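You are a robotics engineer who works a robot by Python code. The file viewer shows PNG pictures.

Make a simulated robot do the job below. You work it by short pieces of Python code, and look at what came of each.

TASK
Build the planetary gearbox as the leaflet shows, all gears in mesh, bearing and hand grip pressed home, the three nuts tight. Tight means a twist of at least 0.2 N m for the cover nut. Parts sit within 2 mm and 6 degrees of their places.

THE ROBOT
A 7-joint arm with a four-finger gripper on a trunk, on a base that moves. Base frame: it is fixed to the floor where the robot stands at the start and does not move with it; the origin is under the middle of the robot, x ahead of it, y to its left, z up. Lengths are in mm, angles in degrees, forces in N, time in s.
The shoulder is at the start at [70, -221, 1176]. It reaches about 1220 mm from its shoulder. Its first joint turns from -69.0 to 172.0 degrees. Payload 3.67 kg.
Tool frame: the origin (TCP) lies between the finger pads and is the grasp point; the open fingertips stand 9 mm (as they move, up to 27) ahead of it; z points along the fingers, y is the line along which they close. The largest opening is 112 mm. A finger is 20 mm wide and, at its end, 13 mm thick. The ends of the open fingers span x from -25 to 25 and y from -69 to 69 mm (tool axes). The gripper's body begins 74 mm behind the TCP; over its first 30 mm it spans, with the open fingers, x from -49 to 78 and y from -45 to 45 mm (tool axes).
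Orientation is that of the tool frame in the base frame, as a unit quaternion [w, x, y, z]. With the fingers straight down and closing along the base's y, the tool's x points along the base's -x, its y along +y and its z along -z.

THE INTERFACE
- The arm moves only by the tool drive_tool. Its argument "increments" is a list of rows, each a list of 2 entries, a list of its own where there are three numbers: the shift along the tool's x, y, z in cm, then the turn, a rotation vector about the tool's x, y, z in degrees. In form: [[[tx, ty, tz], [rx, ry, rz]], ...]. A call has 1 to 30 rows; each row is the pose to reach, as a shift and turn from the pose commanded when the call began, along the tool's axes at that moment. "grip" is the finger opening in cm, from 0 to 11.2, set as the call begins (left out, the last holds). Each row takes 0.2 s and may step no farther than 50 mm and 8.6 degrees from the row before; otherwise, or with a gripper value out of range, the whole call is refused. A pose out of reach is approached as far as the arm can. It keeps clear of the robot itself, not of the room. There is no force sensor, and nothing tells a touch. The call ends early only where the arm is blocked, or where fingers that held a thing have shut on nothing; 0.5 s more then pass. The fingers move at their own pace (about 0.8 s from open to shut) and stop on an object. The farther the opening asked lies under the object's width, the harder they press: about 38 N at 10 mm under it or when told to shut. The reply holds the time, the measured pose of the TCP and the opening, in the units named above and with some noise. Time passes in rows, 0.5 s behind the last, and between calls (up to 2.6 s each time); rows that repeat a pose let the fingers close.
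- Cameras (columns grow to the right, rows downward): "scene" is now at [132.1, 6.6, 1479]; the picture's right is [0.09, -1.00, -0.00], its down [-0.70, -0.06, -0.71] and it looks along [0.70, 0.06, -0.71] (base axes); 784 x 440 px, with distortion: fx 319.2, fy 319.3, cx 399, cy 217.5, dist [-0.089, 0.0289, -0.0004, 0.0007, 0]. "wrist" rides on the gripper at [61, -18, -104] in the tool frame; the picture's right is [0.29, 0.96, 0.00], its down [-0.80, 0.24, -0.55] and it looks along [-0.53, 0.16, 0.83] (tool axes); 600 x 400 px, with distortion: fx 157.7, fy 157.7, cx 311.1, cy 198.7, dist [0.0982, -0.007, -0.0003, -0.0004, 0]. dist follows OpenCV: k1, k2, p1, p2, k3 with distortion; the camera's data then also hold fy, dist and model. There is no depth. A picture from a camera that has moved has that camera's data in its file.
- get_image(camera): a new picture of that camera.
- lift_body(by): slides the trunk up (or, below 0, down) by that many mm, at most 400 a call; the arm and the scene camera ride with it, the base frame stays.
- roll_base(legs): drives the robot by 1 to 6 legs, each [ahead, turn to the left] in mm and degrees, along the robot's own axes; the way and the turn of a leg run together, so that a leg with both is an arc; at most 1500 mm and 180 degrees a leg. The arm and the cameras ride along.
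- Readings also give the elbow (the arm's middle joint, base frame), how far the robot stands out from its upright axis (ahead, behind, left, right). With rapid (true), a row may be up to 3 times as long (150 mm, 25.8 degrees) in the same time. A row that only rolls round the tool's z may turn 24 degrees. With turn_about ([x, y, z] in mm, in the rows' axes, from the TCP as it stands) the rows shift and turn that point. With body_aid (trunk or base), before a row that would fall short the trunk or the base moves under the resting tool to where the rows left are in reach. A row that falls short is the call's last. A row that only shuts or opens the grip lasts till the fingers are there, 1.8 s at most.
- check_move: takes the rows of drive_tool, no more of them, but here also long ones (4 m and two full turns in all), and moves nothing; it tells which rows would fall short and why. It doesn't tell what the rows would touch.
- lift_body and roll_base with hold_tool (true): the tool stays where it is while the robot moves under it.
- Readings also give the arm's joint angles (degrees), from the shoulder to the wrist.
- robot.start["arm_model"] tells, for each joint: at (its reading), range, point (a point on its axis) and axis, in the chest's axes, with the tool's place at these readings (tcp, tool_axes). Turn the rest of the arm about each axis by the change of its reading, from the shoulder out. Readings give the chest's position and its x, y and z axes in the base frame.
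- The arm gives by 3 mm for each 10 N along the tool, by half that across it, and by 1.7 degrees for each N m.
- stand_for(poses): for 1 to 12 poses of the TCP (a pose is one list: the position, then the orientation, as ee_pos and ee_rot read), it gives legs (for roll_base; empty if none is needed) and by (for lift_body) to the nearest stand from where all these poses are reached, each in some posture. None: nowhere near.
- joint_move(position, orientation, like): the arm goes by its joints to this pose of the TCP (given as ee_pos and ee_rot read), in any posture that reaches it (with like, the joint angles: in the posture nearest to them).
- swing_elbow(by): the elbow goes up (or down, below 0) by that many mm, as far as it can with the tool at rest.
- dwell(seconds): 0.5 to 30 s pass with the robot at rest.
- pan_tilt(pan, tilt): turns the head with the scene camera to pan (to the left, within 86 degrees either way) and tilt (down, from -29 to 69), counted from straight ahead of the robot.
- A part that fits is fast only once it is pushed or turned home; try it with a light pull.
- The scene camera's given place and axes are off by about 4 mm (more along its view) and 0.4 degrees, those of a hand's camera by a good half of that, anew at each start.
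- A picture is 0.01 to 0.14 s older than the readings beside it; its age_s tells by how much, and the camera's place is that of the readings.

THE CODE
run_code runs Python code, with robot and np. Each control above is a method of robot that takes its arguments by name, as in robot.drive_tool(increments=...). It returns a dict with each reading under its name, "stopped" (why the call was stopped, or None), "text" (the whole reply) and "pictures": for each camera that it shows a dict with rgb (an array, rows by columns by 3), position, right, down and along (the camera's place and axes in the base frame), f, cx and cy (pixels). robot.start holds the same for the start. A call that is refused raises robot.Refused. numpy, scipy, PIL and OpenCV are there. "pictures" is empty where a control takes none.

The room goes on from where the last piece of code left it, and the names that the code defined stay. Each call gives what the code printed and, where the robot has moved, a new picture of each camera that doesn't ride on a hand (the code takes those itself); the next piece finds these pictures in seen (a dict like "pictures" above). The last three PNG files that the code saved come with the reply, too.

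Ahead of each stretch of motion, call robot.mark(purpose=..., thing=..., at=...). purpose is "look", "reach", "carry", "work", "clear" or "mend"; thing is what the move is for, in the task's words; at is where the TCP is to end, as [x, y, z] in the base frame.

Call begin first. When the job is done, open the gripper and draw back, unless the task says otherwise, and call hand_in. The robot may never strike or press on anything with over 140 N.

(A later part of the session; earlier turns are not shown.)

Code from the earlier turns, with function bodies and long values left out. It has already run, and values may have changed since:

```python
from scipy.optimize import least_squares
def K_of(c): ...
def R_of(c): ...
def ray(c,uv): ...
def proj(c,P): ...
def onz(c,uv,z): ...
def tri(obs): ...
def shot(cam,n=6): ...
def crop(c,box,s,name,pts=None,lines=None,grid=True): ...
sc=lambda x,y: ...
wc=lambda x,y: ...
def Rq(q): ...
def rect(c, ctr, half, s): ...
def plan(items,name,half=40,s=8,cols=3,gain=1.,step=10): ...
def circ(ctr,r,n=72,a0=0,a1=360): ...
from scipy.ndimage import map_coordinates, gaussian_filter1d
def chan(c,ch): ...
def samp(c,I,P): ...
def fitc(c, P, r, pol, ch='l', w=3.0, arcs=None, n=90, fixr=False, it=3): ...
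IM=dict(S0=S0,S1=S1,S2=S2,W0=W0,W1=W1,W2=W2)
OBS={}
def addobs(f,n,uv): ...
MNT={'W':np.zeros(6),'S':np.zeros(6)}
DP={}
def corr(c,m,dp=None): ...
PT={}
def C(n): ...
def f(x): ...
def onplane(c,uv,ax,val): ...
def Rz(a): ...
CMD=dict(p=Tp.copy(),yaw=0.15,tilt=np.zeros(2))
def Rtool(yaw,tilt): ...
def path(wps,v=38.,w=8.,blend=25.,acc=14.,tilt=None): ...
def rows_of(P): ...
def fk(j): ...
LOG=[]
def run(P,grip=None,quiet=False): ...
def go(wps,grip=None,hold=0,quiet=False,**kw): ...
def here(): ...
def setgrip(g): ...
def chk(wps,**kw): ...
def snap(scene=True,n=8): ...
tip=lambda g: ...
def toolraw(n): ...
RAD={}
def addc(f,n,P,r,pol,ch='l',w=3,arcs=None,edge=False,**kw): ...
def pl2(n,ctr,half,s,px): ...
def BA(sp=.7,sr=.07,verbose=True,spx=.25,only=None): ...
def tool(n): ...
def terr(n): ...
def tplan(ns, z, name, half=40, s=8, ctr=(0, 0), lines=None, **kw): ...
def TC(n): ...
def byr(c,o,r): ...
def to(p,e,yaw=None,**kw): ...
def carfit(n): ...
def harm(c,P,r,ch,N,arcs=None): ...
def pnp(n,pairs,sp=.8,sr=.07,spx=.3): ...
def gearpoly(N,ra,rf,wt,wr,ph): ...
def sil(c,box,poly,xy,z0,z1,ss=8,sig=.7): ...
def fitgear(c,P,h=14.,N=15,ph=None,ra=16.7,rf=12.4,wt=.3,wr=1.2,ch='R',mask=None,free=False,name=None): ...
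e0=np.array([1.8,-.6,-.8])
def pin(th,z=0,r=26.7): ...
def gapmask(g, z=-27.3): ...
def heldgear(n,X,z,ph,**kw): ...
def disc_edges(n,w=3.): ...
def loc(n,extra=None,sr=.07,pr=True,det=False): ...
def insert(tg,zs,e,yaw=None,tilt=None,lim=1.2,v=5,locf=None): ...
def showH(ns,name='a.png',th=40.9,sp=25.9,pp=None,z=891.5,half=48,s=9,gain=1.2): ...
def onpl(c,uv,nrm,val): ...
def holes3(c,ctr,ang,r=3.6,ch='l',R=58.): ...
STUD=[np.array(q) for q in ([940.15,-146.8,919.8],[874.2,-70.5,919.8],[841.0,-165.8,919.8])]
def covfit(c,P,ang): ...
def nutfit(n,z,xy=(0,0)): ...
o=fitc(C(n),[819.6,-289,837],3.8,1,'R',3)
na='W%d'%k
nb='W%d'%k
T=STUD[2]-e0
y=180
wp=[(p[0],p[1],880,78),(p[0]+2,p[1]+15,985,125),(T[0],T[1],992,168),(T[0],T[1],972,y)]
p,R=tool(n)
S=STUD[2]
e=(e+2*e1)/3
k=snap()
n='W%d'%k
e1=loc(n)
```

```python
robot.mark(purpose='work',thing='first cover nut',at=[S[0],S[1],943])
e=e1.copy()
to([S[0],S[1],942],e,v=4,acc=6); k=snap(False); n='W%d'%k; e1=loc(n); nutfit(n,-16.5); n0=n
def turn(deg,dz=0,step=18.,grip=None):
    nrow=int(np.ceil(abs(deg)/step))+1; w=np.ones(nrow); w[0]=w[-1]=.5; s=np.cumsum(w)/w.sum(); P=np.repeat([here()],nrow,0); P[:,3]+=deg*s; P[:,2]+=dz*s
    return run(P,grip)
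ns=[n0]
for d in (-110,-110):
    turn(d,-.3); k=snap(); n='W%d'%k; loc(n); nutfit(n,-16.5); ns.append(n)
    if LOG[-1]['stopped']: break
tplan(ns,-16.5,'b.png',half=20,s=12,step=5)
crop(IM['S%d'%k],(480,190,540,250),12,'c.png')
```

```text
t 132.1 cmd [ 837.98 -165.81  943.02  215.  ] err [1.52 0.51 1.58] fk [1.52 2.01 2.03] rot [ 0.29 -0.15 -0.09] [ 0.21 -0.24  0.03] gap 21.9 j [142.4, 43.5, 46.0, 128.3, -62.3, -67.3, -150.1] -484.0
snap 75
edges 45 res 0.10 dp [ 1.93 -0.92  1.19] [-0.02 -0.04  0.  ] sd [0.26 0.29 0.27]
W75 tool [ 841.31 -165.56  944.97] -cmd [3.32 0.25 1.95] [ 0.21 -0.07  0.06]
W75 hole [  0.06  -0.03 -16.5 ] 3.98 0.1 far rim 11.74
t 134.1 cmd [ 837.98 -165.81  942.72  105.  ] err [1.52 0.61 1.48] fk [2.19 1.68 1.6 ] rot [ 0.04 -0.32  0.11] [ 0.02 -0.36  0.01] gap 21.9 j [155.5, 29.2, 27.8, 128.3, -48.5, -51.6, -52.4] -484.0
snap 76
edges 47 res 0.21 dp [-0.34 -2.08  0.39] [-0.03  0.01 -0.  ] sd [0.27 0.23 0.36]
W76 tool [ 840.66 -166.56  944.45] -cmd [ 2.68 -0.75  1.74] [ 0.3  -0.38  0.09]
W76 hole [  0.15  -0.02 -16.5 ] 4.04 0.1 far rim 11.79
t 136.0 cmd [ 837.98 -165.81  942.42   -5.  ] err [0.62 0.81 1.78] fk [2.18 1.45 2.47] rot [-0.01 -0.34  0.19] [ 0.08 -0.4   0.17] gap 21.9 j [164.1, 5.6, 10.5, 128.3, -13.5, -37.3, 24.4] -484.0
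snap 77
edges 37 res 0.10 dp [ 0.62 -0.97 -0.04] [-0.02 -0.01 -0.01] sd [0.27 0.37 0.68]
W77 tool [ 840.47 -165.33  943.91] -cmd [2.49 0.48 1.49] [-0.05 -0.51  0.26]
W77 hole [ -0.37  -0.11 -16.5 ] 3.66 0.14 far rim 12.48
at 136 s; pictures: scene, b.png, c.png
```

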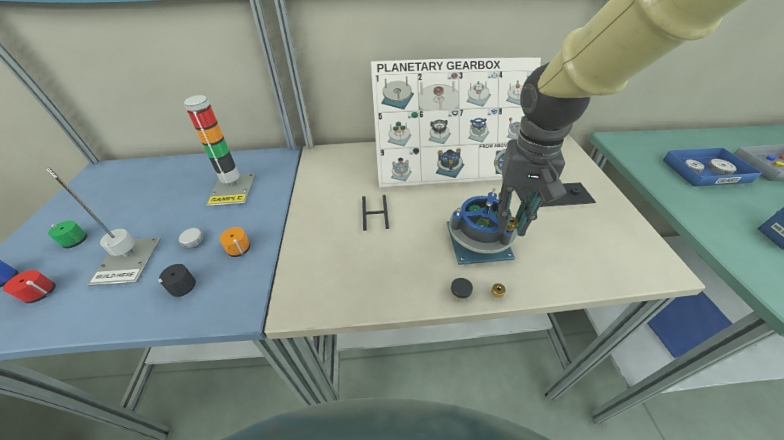

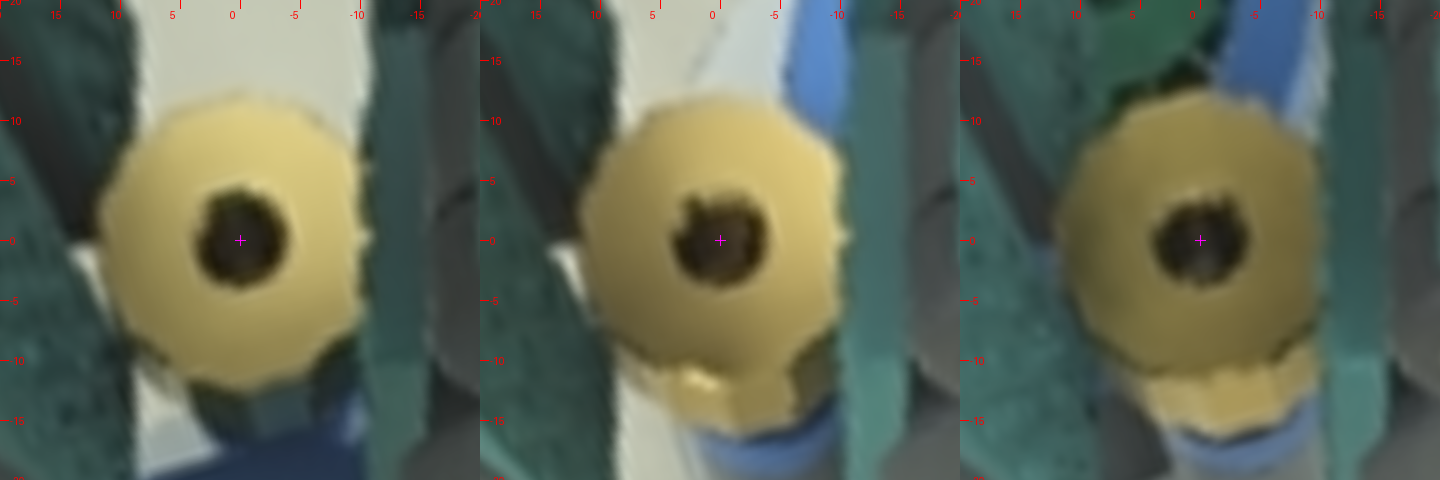

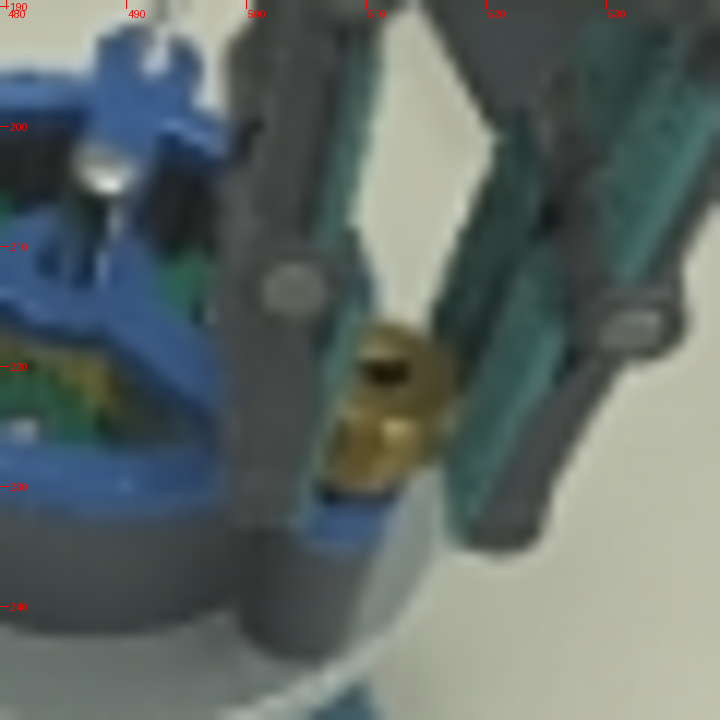

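```python
ns=[n]
for d in (-75,-70):
    r=turn(d,-.1,step=15); k=snap(); n='W%d'%k; loc(n); ns.append(n)
    if r['stopped'] or r['drotfk'][2]>.6: break
tplan(ns,-16.5,'b.png',half=20,s=12,step=5)
crop(IM['S%d'%k],(480,190,540,250),12,'c.png')
```

```text
t 137.5 cmd [ 837.98 -165.81  942.32  -80.  ] err [0.72 0.91 1.58] fk [1.3  1.29 2.04] rot [-0.07 -0.09  0.14] [ 0.   -0.15  0.06] gap 21.9 j [165.7, -11.7, 0.5, 128.3, 18.3, -38.3, 69.0] -484.0
snap 78
edges 45 res 0.10 dp [ 1.47 -0.1   0.39] [ 0.   -0.03  0.  ] sd [0.23 0.27 0.54]
W78 tool [ 840.6  -164.88  943.83] -cmd [2.62 0.94 1.51] [-0.15 -0.18  0.01]
t 139.0 cmd [ 837.98 -165.81  942.22 -150.  ] err [0.72 0.91 1.48] fk [0.99 1.57 0.6 ] rot [-0.05 -0.25  0.13] [-0.04 -0.18 -0.02] gap 21.9 j [165.6, -12.7, 0.0, 128.4, 20.0, -38.4, 137.5] -484.0
snap 79
edges 47 res 0.10 dp [ 2.39 -0.37  0.35] [-0.01 -0.05  0.  ] sd [0.26 0.28 0.2 ]
W79 tool [ 841.43 -165.42  943.73] -cmd [3.44 0.4  1.51] [-0.14 -0.04  0.15]
at 139 s; pictures: scene, b.png, c.png
```

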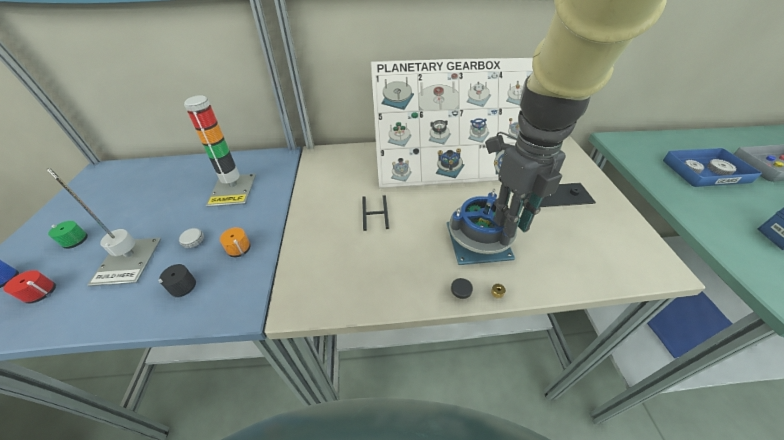

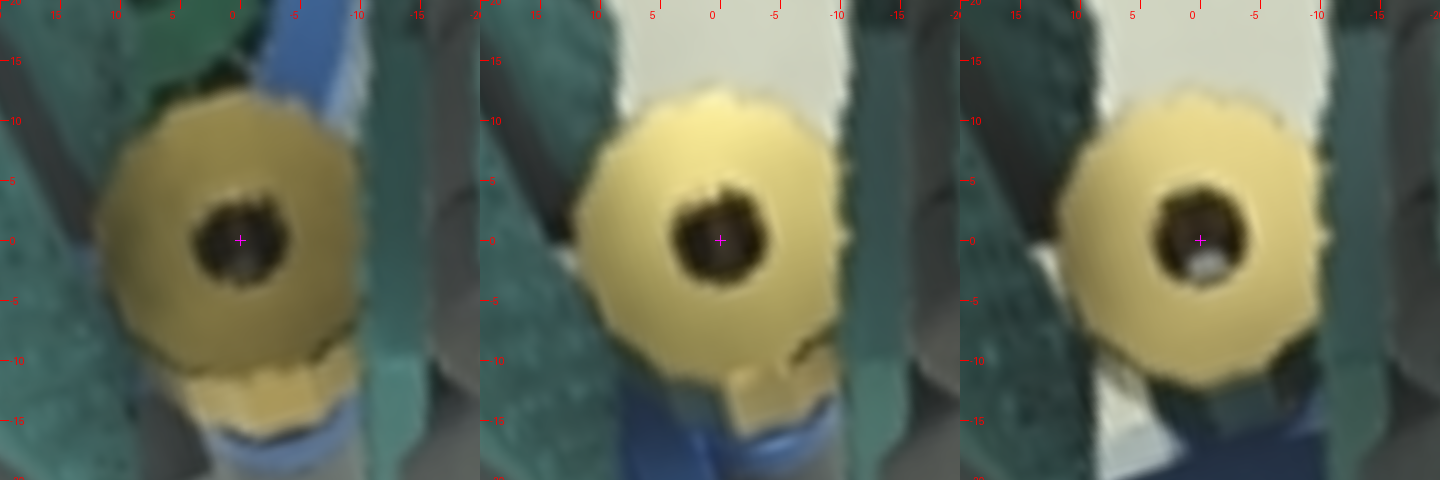

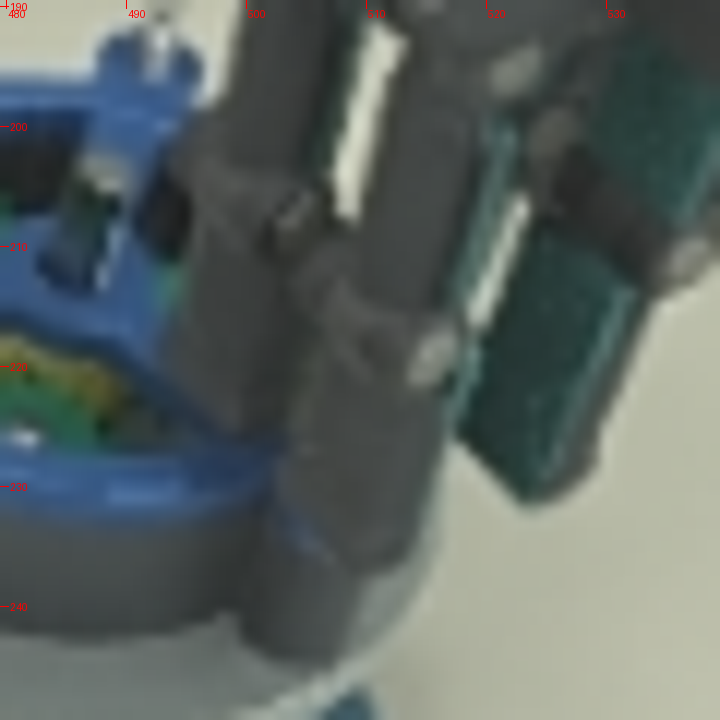

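```python
r=turn(-25,-.1,step=15)
if r['drotfk'][2]<.6:
    setgrip(33); turn(360,1.0,step=23.5); k=snap(False); n='W%d'%k; loc(n); nutfit(n,-16.5); ns=[n]
    setgrip(12)
    for d in (-90,-90):
        r=turn(d,-.4,step=18); k=snap(); n='W%d'%k; loc(n); ns.append(n)
        if r['stopped'] or r['drotfk'][2]>.6: break
    tplan(ns,-16.5,'b.png',half=20,s=12,step=5)
    crop(IM['S%d'%k],(480,190,540,250),12,'c.png')
```

```text
t 139.9 cmd [ 837.98 -165.81  942.12 -175.  ] err [0.62 0.91 1.58] fk [1.52 1.74 1.72] rot [-0.1  -0.35  0.04] [-0.09 -0.39  0.1 ] gap 21.9 j [165.7, -15.2, -1.4, 128.4, 24.1, -39.3, 158.5] -484.0
t 140.6 cmd [ 837.98 -165.81  942.12 -175.  ] err [-0.28  1.21 -0.22] fk [-0.41  1.82  0.25] rot [ 0.    0.   -0.07] [-0.13 -0.01  0.  ] gap 32.8 j [165.6, -15.3, -1.4, 128.5, 24.1, -39.5, 158.6] -484.0
t 144.3 cmd [ 837.98 -165.81  943.12  185.  ] err [-0.88  0.01 -0.52] fk [0.38 0.81 0.7 ] rot [-0.23 -0.01  0.16] [-0.21 -0.07  0.16] gap 32.8 j [137.0, 46.7, 52.6, 128.4, -65.4, -72.4, -117.6] -484.0
snap 80
edges 33 res 0.12 dp [ 0.99 -2.97  0.61] [-0.06 -0.02  0.  ] sd [0.33 0.33 0.81]
W80 tool [ 839.66 -167.62  942.34] -cmd [ 1.68 -1.8  -0.78] [-0.1  0.1  0.2]
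W80 hole [ -1.23  -1.15 -16.5 ] 3.99 0.1 far rim 11.87
t 144.8 cmd [ 837.98 -165.81  943.12  185.  ] err [ 1.12  2.11 -0.72] fk [0.86 2.34 0.45] rot [-0.11 -0.12  0.16] [-0.09 -0.2   0.31] gap 22.5 j [136.9, 46.6, 52.7, 128.4, -65.5, -72.2, -117.6] -484.0
t 146.4 cmd [ 837.98 -165.81  942.72   95.  ] err [ 1.62  2.41 -0.52] fk [1.8  2.61 0.31] rot [ 0.09 -0.24  0.43] [ 0.08 -0.19  0.47] gap 22.5 j [146.5, 39.9, 40.4, 128.3, -59.3, -62.8, -33.1] -484.0
snap 81
edges 47 res 0.27 dp [ 1.09 -1.54  0.66] [-0.02 -0.01 -0.01] sd [0.27 0.24 0.36]
W81 tool [ 840.77 -166.39  942.17] -cmd [ 2.79 -0.58 -0.54] [ 0.32 -0.28  0.44]
t 148.1 cmd [ 837.98 -165.81  942.32    5.  ] err [1.22 0.41 0.28] fk [ 1.78  1.6  -0.89] rot [ 0.24 -0.33  0.04] [ 0.14 -0.25  0.13] gap 22.5 j [157.0, 26.1, 24.9, 128.4, -45.0, -48.6, 44.2] -484.0
snap 82
edges 41 res 0.11 dp [ 0.14 -0.46  0.41] [ 0.   -0.01 -0.01] sd [0.26 0.38 0.65]
W82 tool [ 840.88 -165.93  942.35] -cmd [ 2.9  -0.11  0.03] [ 0.1  -0.48  0.18]
at 148 s; pictures: scene, b.png, c.png
```

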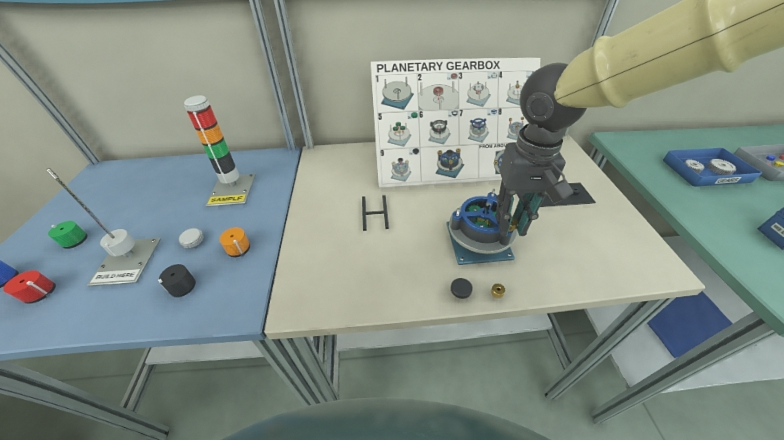

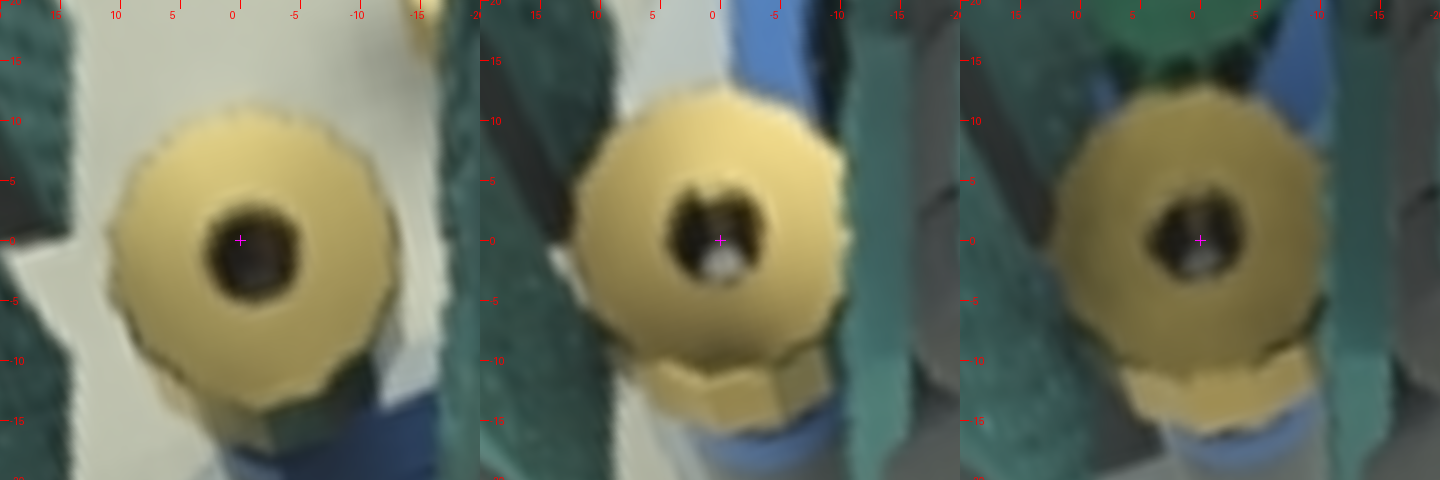

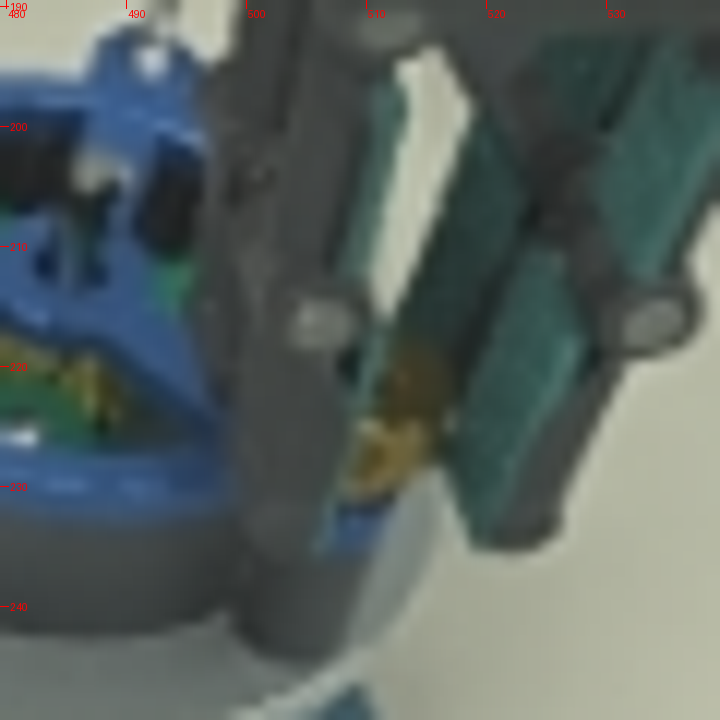

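```python
ns=[n]
for d in (-70,-65):
    r=turn(d,-.3,step=15); k=snap(); n='W%d'%k; loc(n); ns.append(n)
    if r['stopped'] or r['drotfk'][2]>.6: break
tplan(ns,-16.5,'b.png',half=20,s=12,step=5)
crop(IM['S%d'%k],(480,190,540,250),12,'c.png')
```

```text
t 149.6 cmd [ 837.98 -165.81  942.02  -65.  ] err [0.82 0.01 0.38] fk [1.49 1.07 0.01] rot [ 0.23 -0.28 -0.25] [ 0.23 -0.2  -0.28] gap 22.5 j [162.8, 10.5, 13.4, 128.4, -22.0, -38.7, 92.9] -484.0
snap 83
edges 38 res 0.12 dp [ 0.14 -0.1  -0.27] [-0. -0. -0.] sd [0.24 0.28 0.78]
W83 tool [ 840.47 -165.77  941.31] -cmd [ 2.48  0.04 -0.71] [ 0.05 -0.15 -0.1 ]
t 151.0 cmd [ 837.98 -165.81  941.72 -130.  ] err [1.42 1.21 0.18] fk [ 0.68  1.36 -0.18] rot [ 0.2  -0.16  0.16] [ 0.2  -0.18  0.06] gap 22.5 j [165.1, -3.7, 5.0, 128.5, 4.2, -36.2, 132.5] -484.0
snap 84
edges 38 res 0.09 dp [ 2.24 -0.62 -0.61] [-0.01 -0.04  0.  ] sd [0.31 0.28 0.8 ]
W84 tool [ 840.68 -165.35  940.31] -cmd [ 2.69  0.46 -1.4 ] [0.17 0.   0.22]
at 151 s; pictures: scene, b.png, c.png
```

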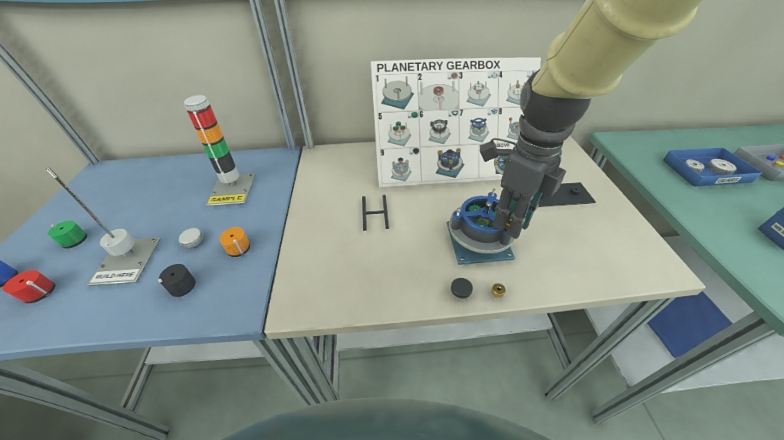

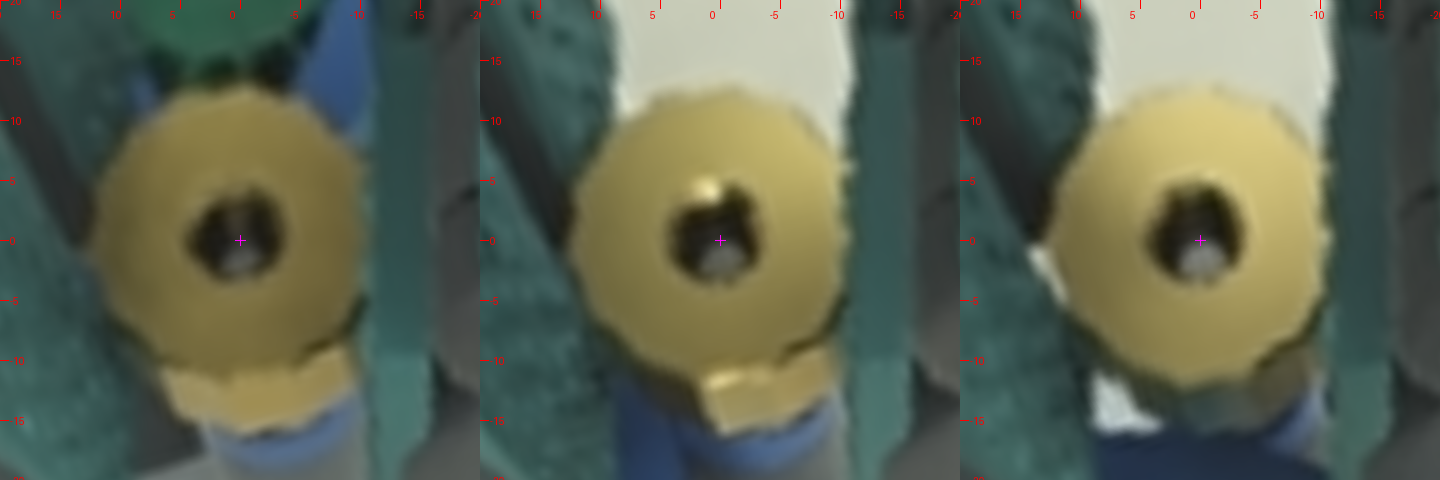

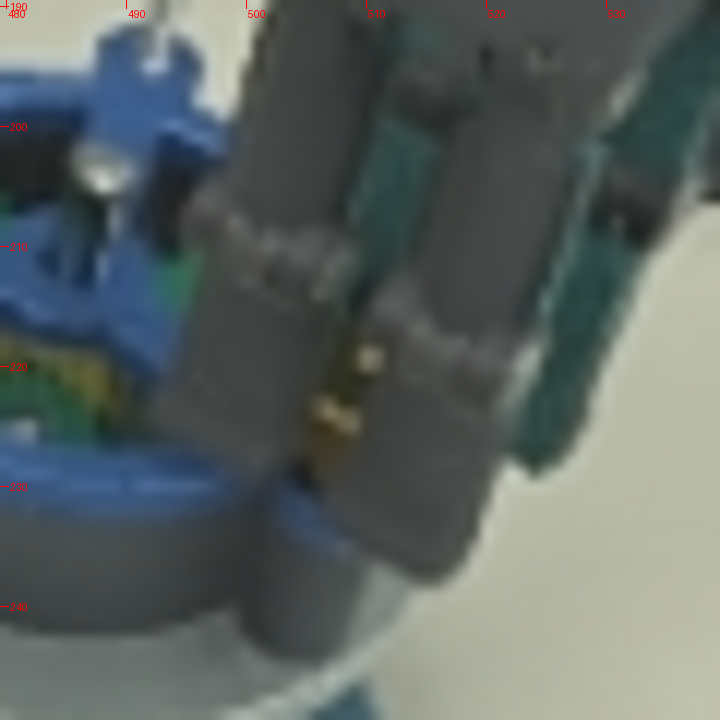

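```python
ns=[n]
r=turn(-40,-.2,step=15); k=snap(); n='W%d'%k; loc(n); ns.append(n)
tplan(ns,-16.5,'b.png',half=20,s=12,step=5)
crop(IM['S%d'%k],(490,205,535,250),20,'c.png',pts=proj(C('S%d'%k),[np.r_[S[:2],z] for z in (925,904.5)]+list(circ(np.r_[S[:2],904.5],9.3,16))))
```

```text
t 152.2 cmd [ 837.98 -165.81  941.52 -170.  ] err [1.42 1.51 0.28] fk [ 0.49  1.88 -0.76] rot [ 0.24 -0.09 -0.24] [ 0.27 -0.08 -0.31] gap 22.5 j [165.4, -12.7, -0.1, 128.5, 20.6, -38.3, 157.2] -484.0
snap 85
Traceback (most recent call last):
  File "code67", line 3, in <module>
    r=turn(-40,-.2,step=15); k=snap(); n='W%d'%k; loc(n); ns.append(n)
                                                  ~~~^^^
  File "code37", line 18, in loc
    E,a,Z=disc_edges(n); ER=ray(IM[n],E)@R_of(IM[n]).T; p=PT['disc']
                            ~~~^^^^^^^^^
  File "code2", line 9, in ray
    n=cv2.undistortPointsIter(uv,K_of(c),np.array(c['dist'],float),None,None,(cv2.TERM_CRITERIA_COUNT|cv2.TERM_CRITERIA_EPS,100,1e-9)).reshape(-1,2)
      ~~~~~~~~~~~~~~~~~~~~~~~^^^^^^^^^^^^^^^^^^^^^^^^^^^^^^^^^^^^^^^^^^^^^^^^^^^^^^^^^^^^^^^^^^^^^^^^^^^^^^^^^^^^^^^^^^^^^^^^^^^^^^^^^
cv2.error: OpenCV(4.12.0) /io/opencv/modules/calib3d/src/undistort.dispatch.cpp:347: error: (-215:Assertion failed) CV_IS_MAT(_src) && CV_IS_MAT(_dst) && (_src->rows == 1 || _src->cols == 1) && (_dst->rows == 1 || _dst->cols == 1) && _src->cols + _src->rows - 1 == _dst->rows + _dst->cols - 1 && (CV_MAT_TYPE(_src->type) == CV_32FC2 || CV_MAT_TYPE(_src->type) == CV_64FC2) && (CV_MAT_TYPE(_dst->type) == CV_32FC2 || CV_MAT_TYPE(_dst->type) == CV_64FC2) in function 'cvUndistortPointsInternal'
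at 152 s; pictures: scene
```

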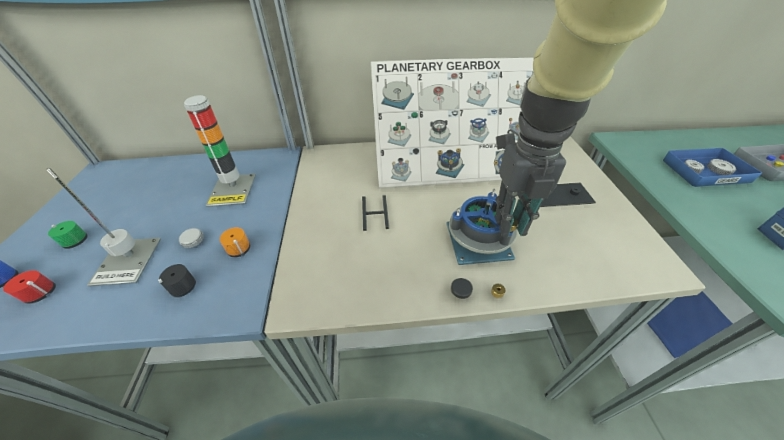

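```python
crop(IM['W85'],(150,0,450,280),3,'a.png')
tplan(['W74','W79','W84','W85'],-16.5,'b.png',half=20,s=11,step=5,cols=4)
crop(IM['S85'],(490,205,535,250),20,'c.png',pts=proj(C('S85'),[np.r_[S[:2],z] for z in (925,904.5)]+list(circ(np.r_[S[:2],904.5],9.3,16))))
def cover_edges(n,w=3.):
    c=C(n); a=np.arange(0,360,2.); a=a[np.abs((a+19.15+60)%120-60)>14]; D=np.c_[np.cos(np.radians(a)),np.sin(np.radians(a)),0*a]
    far=((c['position']-CVP)@D.T)<CVR; Q=CVP+D[:,None]*(CVR+np.linspace(-w,w,61))[None,:,None]
    Rr=samp(c,chan(c,'R'),Q); B=samp(c,chan(c,'blue'),Q); j=np.gradient(gaussian_filter1d(Rr,2,axis=1),axis=1).argmax(1); uv=proj(c,Q[:,30])
    ok=far&(j>5)&(j<55)&(uv[:,0]>4)&(uv[:,0]<595)&(uv[:,1]>6)&(B[:,:8].mean(1)>50)&(Rr[:,-8:].mean(1)>Rr[:,:8].mean(1)+50)
    return proj(c,Q[np.arange(len(a)),j][ok]),a[ok]
CVP=np.array([885.3,-127.6,904]); CVR=49.9
for m_ in ['W67','W71','W72','W73','W74','W79']:
    E,a=cover_edges(m_); Q=onz(C(m_),E,904); s=least_squares(lambda x:np.hypot(Q[:,0]-x[0],Q[:,1]-x[1])-x[2],[885,-127,50],loss='cauchy',f_scale=.2); print(m_,len(a),s.x,np.median(abs(s.fun)).round(2),C(m_)['position'])
```

```text
W67 136 [ 885.32 -127.5    49.82] 0.08 [ 838.4  -128.06 1065.93]
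W71 113 [ 885.37 -127.6    50.03] 0.07 [ 900.11 -150.12 1069.4 ]
W72 91 [ 885.77 -127.62   49.88] 0.05 [ 879.42 -120.33 1058.45]
W73 86 [ 885.72 -127.55   49.89] 0.07 [ 880.18 -119.39 1051.66]
W74 82 [ 885.68 -127.39   49.78] 0.07 [ 879.85 -119.71 1043.55]
W79 78 [ 885.72 -127.53   49.83] 0.07 [ 883.63 -122.54 1042.05]
at 152 s; pictures: a.png, b.png, c.png
```

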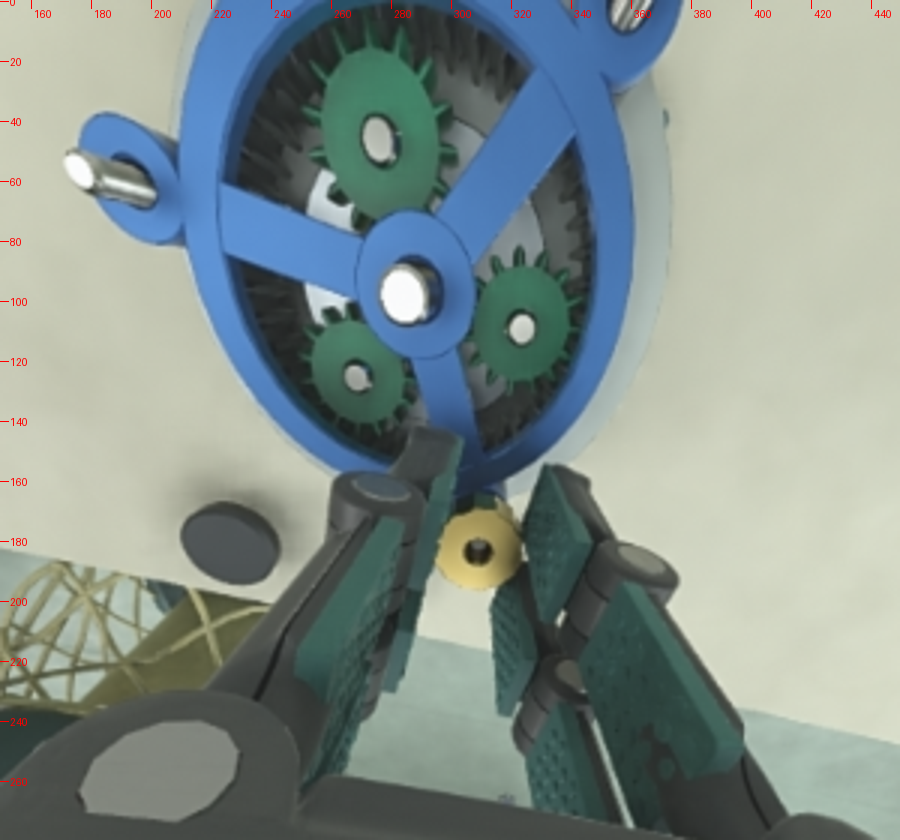

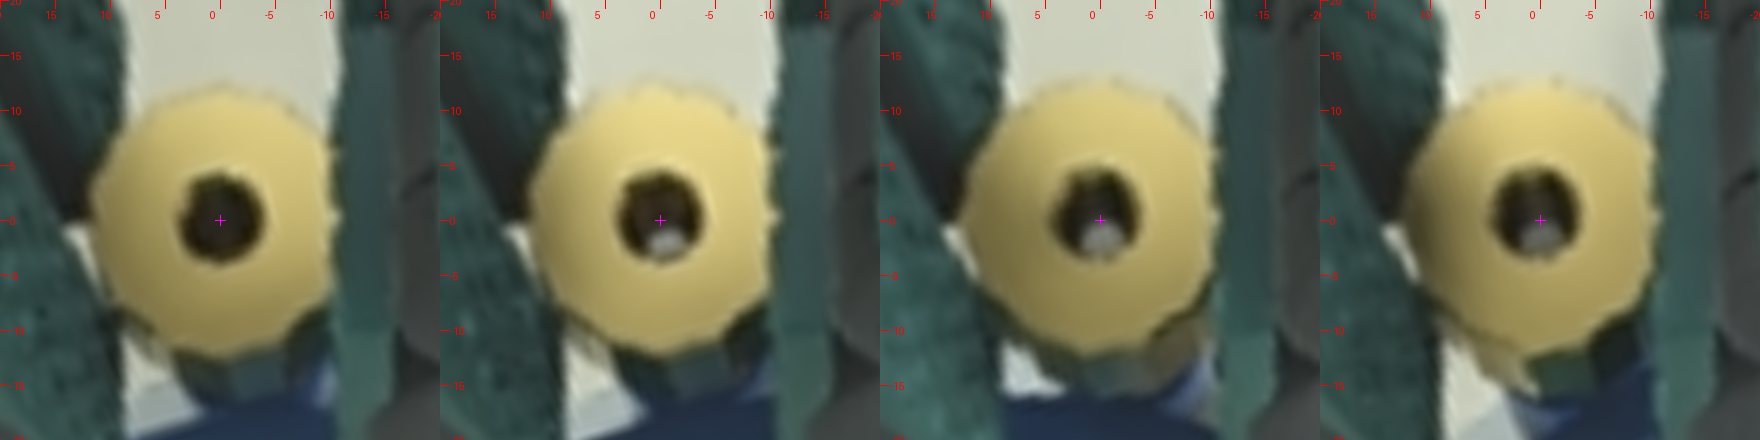

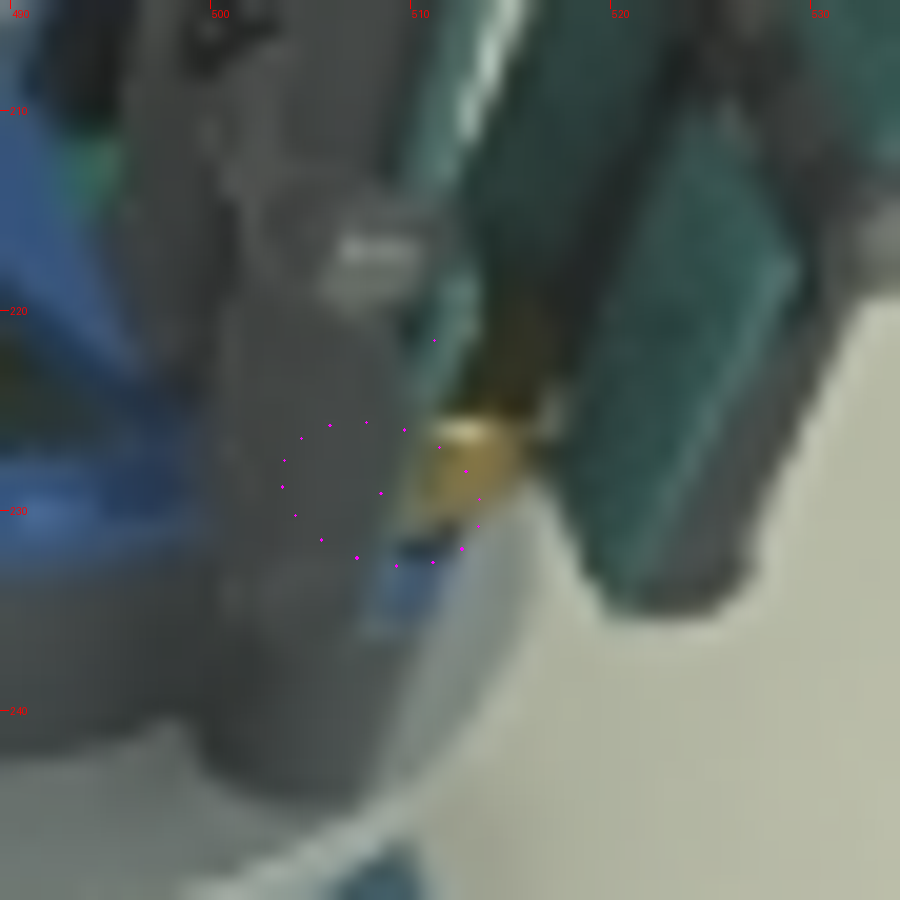

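```python
CVP=np.array([885.5,-127.55,904]); CVR=49.87
def loc(n,extra=None,sr=.07,pr=False):
    DP.pop(n,None)
    for it in range(3):
        sets=[]
        E,a=cover_edges(n,4. if it==0 else 3.)
        if len(a)>3: sets.append((ray(IM[n],E)@R_of(IM[n]).T,CVP[2],CVP,CVR,.25))
        if it>0 or len(a)<20:
            E,a,Z=disc_edges(n)
            if len(a)>3: sets.append((ray(IM[n],E)@R_of(IM[n]).T,Z,PT['disc'],RAD['disc'],.5))
        def f(d):
            c=corr(IM[n],MNT['W'],d); e=[np.zeros(1)]
            for ER,Z,p,r,sg in sets:
                D=ER@R_of(c); Q=c['position']+D*((Z-c['position'][2])/D[:,2])[:,None]; e.append((np.linalg.norm((Q-p)[:,:2],axis=1)-r)/sg)
            for P,uv in (extra or []): e.append((proj(c,P)-uv)/.3)
            e=np.concatenate(e); e=np.sign(e)*np.sqrt(np.log1p(e**2))
            return np.r_[e,d[:3]/1.,d[3:]/sr]
        s=least_squares(f,DP.get(n,np.zeros(6))); DP[n]=s.x
    Rc=R_of(C(n)); cv=np.linalg.inv(s.jac.T@s.jac)[:3,:3]
    print([len(x[0]) for x in sets],'sd',np.sqrt(np.diag(Rc.T@cv@Rc)),end=' ')
    return terr(n)
for i in range(74,86): loc('W%d'%i)
```

```text
[81, 45] sd [0.18 0.19 0.09] W74 tool [ 841.2  -165.61  945.2 ] -cmd [ 2.82 -0.12 -0.82] [ 0.19 -0.05  0.07]
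[81, 46] sd [0.18 0.19 0.09] W75 tool [ 841.13 -165.63  945.09] -cmd [3.15 0.18 2.08] [ 0.2  -0.11  0.06]
[59, 47] sd [0.22 0.24 0.16] W76 tool [ 840.68 -166.22  944.94] -cmd [ 2.7  -0.41  2.22] [ 0.32 -0.39  0.1 ]
[21, 37] sd [0.26 0.25 0.21] W77 tool [ 840.39 -165.56  944.62] -cmd [2.41 0.25 2.2 ] [-0.05 -0.52  0.26]
[55, 46] sd [0.23 0.22 0.15] W78 tool [ 840.57 -165.16  944.46] -cmd [2.59 0.66 2.14] [-0.14 -0.18  0.01]
[78, 49] sd [0.18 0.19 0.09] W79 tool [ 841.18 -165.42  943.75] -cmd [3.19 0.39 1.53] [-0.16 -0.09  0.15]
[79, 47] sd [0.2  0.17 0.09] W80 tool [ 839.76 -167.28  942.96] -cmd [ 1.78 -1.47 -0.16] [-0.14  0.07  0.2 ]
[59, 49] sd [0.22 0.24 0.16] W81 tool [ 840.91 -166.08  942.53] -cmd [ 2.93 -0.26 -0.19] [ 0.33 -0.27  0.44]
[18, 40] sd [0.26 0.26 0.2 ] W82 tool [ 840.9  -165.85  942.06] -cmd [ 2.92 -0.03 -0.26] [ 0.1  -0.47  0.18]
[46, 39] sd [0.24 0.24 0.2 ] W83 tool [ 840.46 -166.    942.51] -cmd [ 2.47 -0.18  0.5 ] [ 0.05 -0.16 -0.1 ]
[90, 38] sd [0.18 0.19 0.08] W84 tool [ 840.81 -165.65  941.56] -cmd [ 2.83  0.16 -0.16] [ 0.16 -0.02  0.22]
[79, 42] sd [0.19 0.18 0.09] W85 tool [ 840.81 -165.59  941.47] -cmd [ 2.82  0.23 -0.05] [ 0.32  0.03 -0.18]
at 152 s; pictures: none, as the robot has not moved
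```

```python
def knurl(n):
    c=TC(n); o=fitc(c,[0.2,0,-16.5],3.9,1,'R',2); return o['P']
def regrip(S,ef,back=360,gripw=12):
    setgrip(33)
    nrow=int(np.ceil(back/23.5))+1; w=np.ones(nrow); w[0]=w[-1]=.5; s=np.cumsum(w)/w.sum(); P=np.repeat([here()],nrow,0); P[:,3]+=back*s
    P[:,:2]+=np.outer(s,np.array(S[:2])-ef[:2]-CMD['p'][:2]); run(P); setgrip(gripw)
def stroke(ds,pitch=1.5):
    ns=[]
    for d in ds:
        r=turn(d,d/360*pitch,step=18); k=snap(); n='W%d'%k; loc(n); ns.append(n)
        if r['stopped'] or (r['drotfk'][2]+r['drot'][2])/2>.65: print('RESISTS'); return True,ns
    return False,ns
regrip([840.85,-165.7],np.array([2.3,-.6]))
t,ns=stroke([-125,-115,-115])
tplan(ns,-16.5,'b.png',half=20,s=12,step=5)
```

```text
t 152.7 cmd [ 837.98 -165.81  941.52 -170.  ] err [0.12 0.61 0.98] fk [-0.07  1.82 -0.83] rot [-0.09 -0.24 -0.36] [-0.14 -0.18 -0.33] gap 33.7 j [165.5, -13.1, -0.1, 128.6, 20.6, -38.2, 157.3] -484.0
t 156.6 cmd [ 838.55 -165.1   941.52  190.  ] err [-0.35  1.8  -0.52] fk [ 0.08  1.98 -0.41] rot [-0.23 -0.02 -0.02] [-0.23 -0.01 -0.06] gap 33.7 j [135.8, 46.9, 53.7, 128.4, -66.0, -72.9, -121.8] -484.0
t 157.1 cmd [ 838.55 -165.1   941.52  190.  ] err [-0.05  1.4  -0.72] fk [ 0.86  1.37 -0.83] rot [-0.11 -0.01 -0.02] [-0.13  0.05 -0.11] gap 22.4 j [135.7, 47.0, 53.7, 128.3, -66.0, -72.9, -121.9] -484.0
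t 159.1 cmd [ 838.55 -165.1   941.     65.  ] err [ 1.45  0.8  -0.3 ] fk [ 1.33  1.55 -0.21] rot [ 0.18 -0.29 -0.16] [ 0.15 -0.24 -0.11] gap 22.4 j [149.6, 36.7, 35.9, 128.4, -56.5, -58.8, -5.1] -484.0
snap 86
[21, 43] sd [0.26 0.26 0.2 ] W86 tool [ 840.54 -166.29  941.14] -cmd [ 1.99 -1.19  0.15] [ 0.36 -0.38 -0.07]
t 161.0 cmd [ 838.55 -165.1   940.52  -50.  ] err [0.75 0.9  0.18] fk [1.41 1.12 0.82] rot [ 0.26 -0.25 -0.41] [ 0.09 -0.32 -0.36] gap 22.4 j [161.5, 14.8, 16.4, 128.4, -29.5, -40.7, 85.2] -484.0
snap 87
[45, 38] sd [0.24 0.24 0.21] W87 tool [ 840.12 -166.23  941.28] -cmd [ 1.57 -1.13  0.77] [-0.08 -0.28 -0.23]
t 162.9 cmd [ 838.55 -165.1   940.04 -165.  ] err [0.35 0.9  1.36] fk [ 0.09  1.33 -0.64] rot [ 0.26 -0.2  -0.41] [ 0.22 -0.25 -0.2 ] gap 22.4 j [165.3, -10.9, 1.0, 128.6, 17.5, -37.3, 155.1] -484.0
snap 88
[75, 39] sd [0.19 0.18 0.09] W88 tool [ 840.77 -165.75  939.75] -cmd [ 2.22 -0.65 -0.28] [ 0.29 -0.12 -0.13]
at 163 s; pictures: scene, b.png
```

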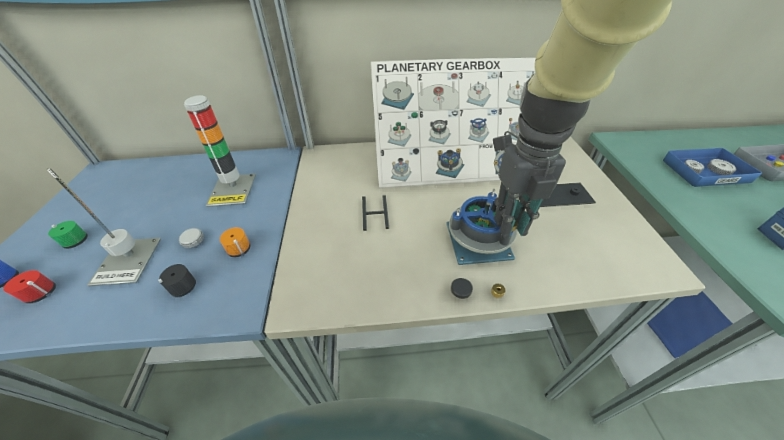

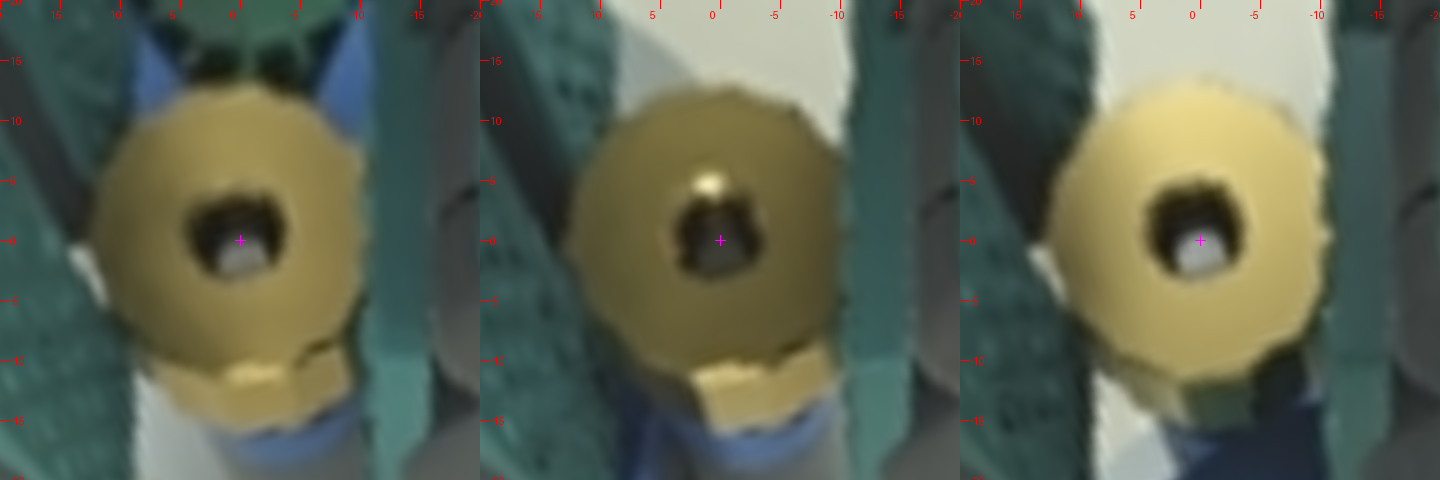

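```python
regrip([840.85,-165.7],np.array([2.2,-.7]))
t,ns=stroke([-95,-85,-95,-85])
tplan(ns,-16.5,'b.png',half=20,s=10,step=5,cols=4)
m_='S'+ns[min(1,len(ns)-1)][1:]
crop(IM[m_],(490,205,535,250),20,'c.png',pts=proj(C(m_),[np.r_[S[:2],z] for z in (924,904)]+list(circ(np.r_[S[:2],904],9.3,16))))
```

```text
t 163.5 cmd [ 838.55 -165.1   940.04 -165.  ] err [0.55 1.2  1.16] fk [ 1.34  1.99 -0.14] rot [ 0.26 -0.2   0.17] [ 0.27 -0.42  0.17] gap 33.0 j [165.3, -10.8, 1.1, 128.5, 17.4, -37.2, 154.9] -484.0
t 167.3 cmd [ 838.65 -165.    940.04  195.  ] err [0.35 1.   0.86] fk [ 0.22  2.33 -0.86] rot [0.11 0.01 0.06] [ 0.07 -0.12  0.14] gap 33.0 j [134.2, 47.7, 55.4, 128.5, -66.9, -73.7, -126.4] -484.0
t 167.8 cmd [ 838.65 -165.    940.04  195.  ] err [0.35 0.8  0.86] fk [ 0.35  1.73 -1.46] rot [ 0.24 -0.08  0.17] [ 0.18 -0.09  0.22] gap 22.3 j [134.2, 47.8, 55.3, 128.5, -66.9, -73.6, -126.6] -484.0
t 169.6 cmd [ 838.65 -165.    939.64  100.  ] err [ 1.25  0.2  -0.54] fk [ 1.56  1.56 -0.3 ] rot [ 0.25 -0.06 -0.18] [ 0.27 -0.22 -0.25] gap 22.3 j [144.8, 41.2, 42.1, 128.4, -60.8, -63.9, -36.3] -484.0
snap 89
[60, 46] sd [0.21 0.24 0.15] W89 tool [ 840.94 -166.11  939.08] -cmd [ 2.29 -1.11 -0.56] [ 0.49 -0.28 -0.12]
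t 171.3 cmd [ 838.65 -165.    939.29   15.  ] err [ 1.65 -0.2  -0.59] fk [1.62 1.36 0.33] rot [ 0.13 -0.1  -0.3 ] [ 0.13 -0.27 -0.28] gap 22.3 j [155.0, 29.2, 27.8, 128.4, -48.9, -51.2, 38.2] -484.0
snap 90
[22, 23] sd [0.27 0.32 0.24] W90 tool [ 840.76 -165.46  938.78] -cmd [ 2.11 -0.46 -0.5 ] [ 0.13 -0.44 -0.15]
t 173.1 cmd [ 838.65 -165.    938.89  -80.  ] err [ 0.55  1.2  -0.19] fk [ 0.72  1.64 -0.21] rot [-0.07 -0.09 -0.34] [-0.09 -0.03 -0.26] gap 22.3 j [162.8, 8.5, 12.5, 128.4, -19.3, -37.9, 105.5] -484.0
snap 91
[56, 41] sd [0.23 0.21 0.15] W91 tool [ 840.76 -165.79  938.6 ] -cmd [ 2.11 -0.79 -0.29] [-0.27 -0.02 -0.17]
t 174.7 cmd [ 838.65 -165.    938.54 -165.  ] err [ 0.15  1.6  -0.14] fk [ 1.05  1.31 -0.35] rot [0.33 0.16 0.06] [ 0.22 -0.04  0.01] gap 22.3 j [165.0, -9.8, 1.6, 128.4, 15.5, -37.1, 156.8] -484.0
snap 92
[74, 38] sd [0.19 0.18 0.09] W92 tool [ 840.9 -165.7  937.9] -cmd [ 2.25 -0.7  -0.64] [0.21 0.2  0.17]
at 175 s; pictures: scene, b.png, c.png
```

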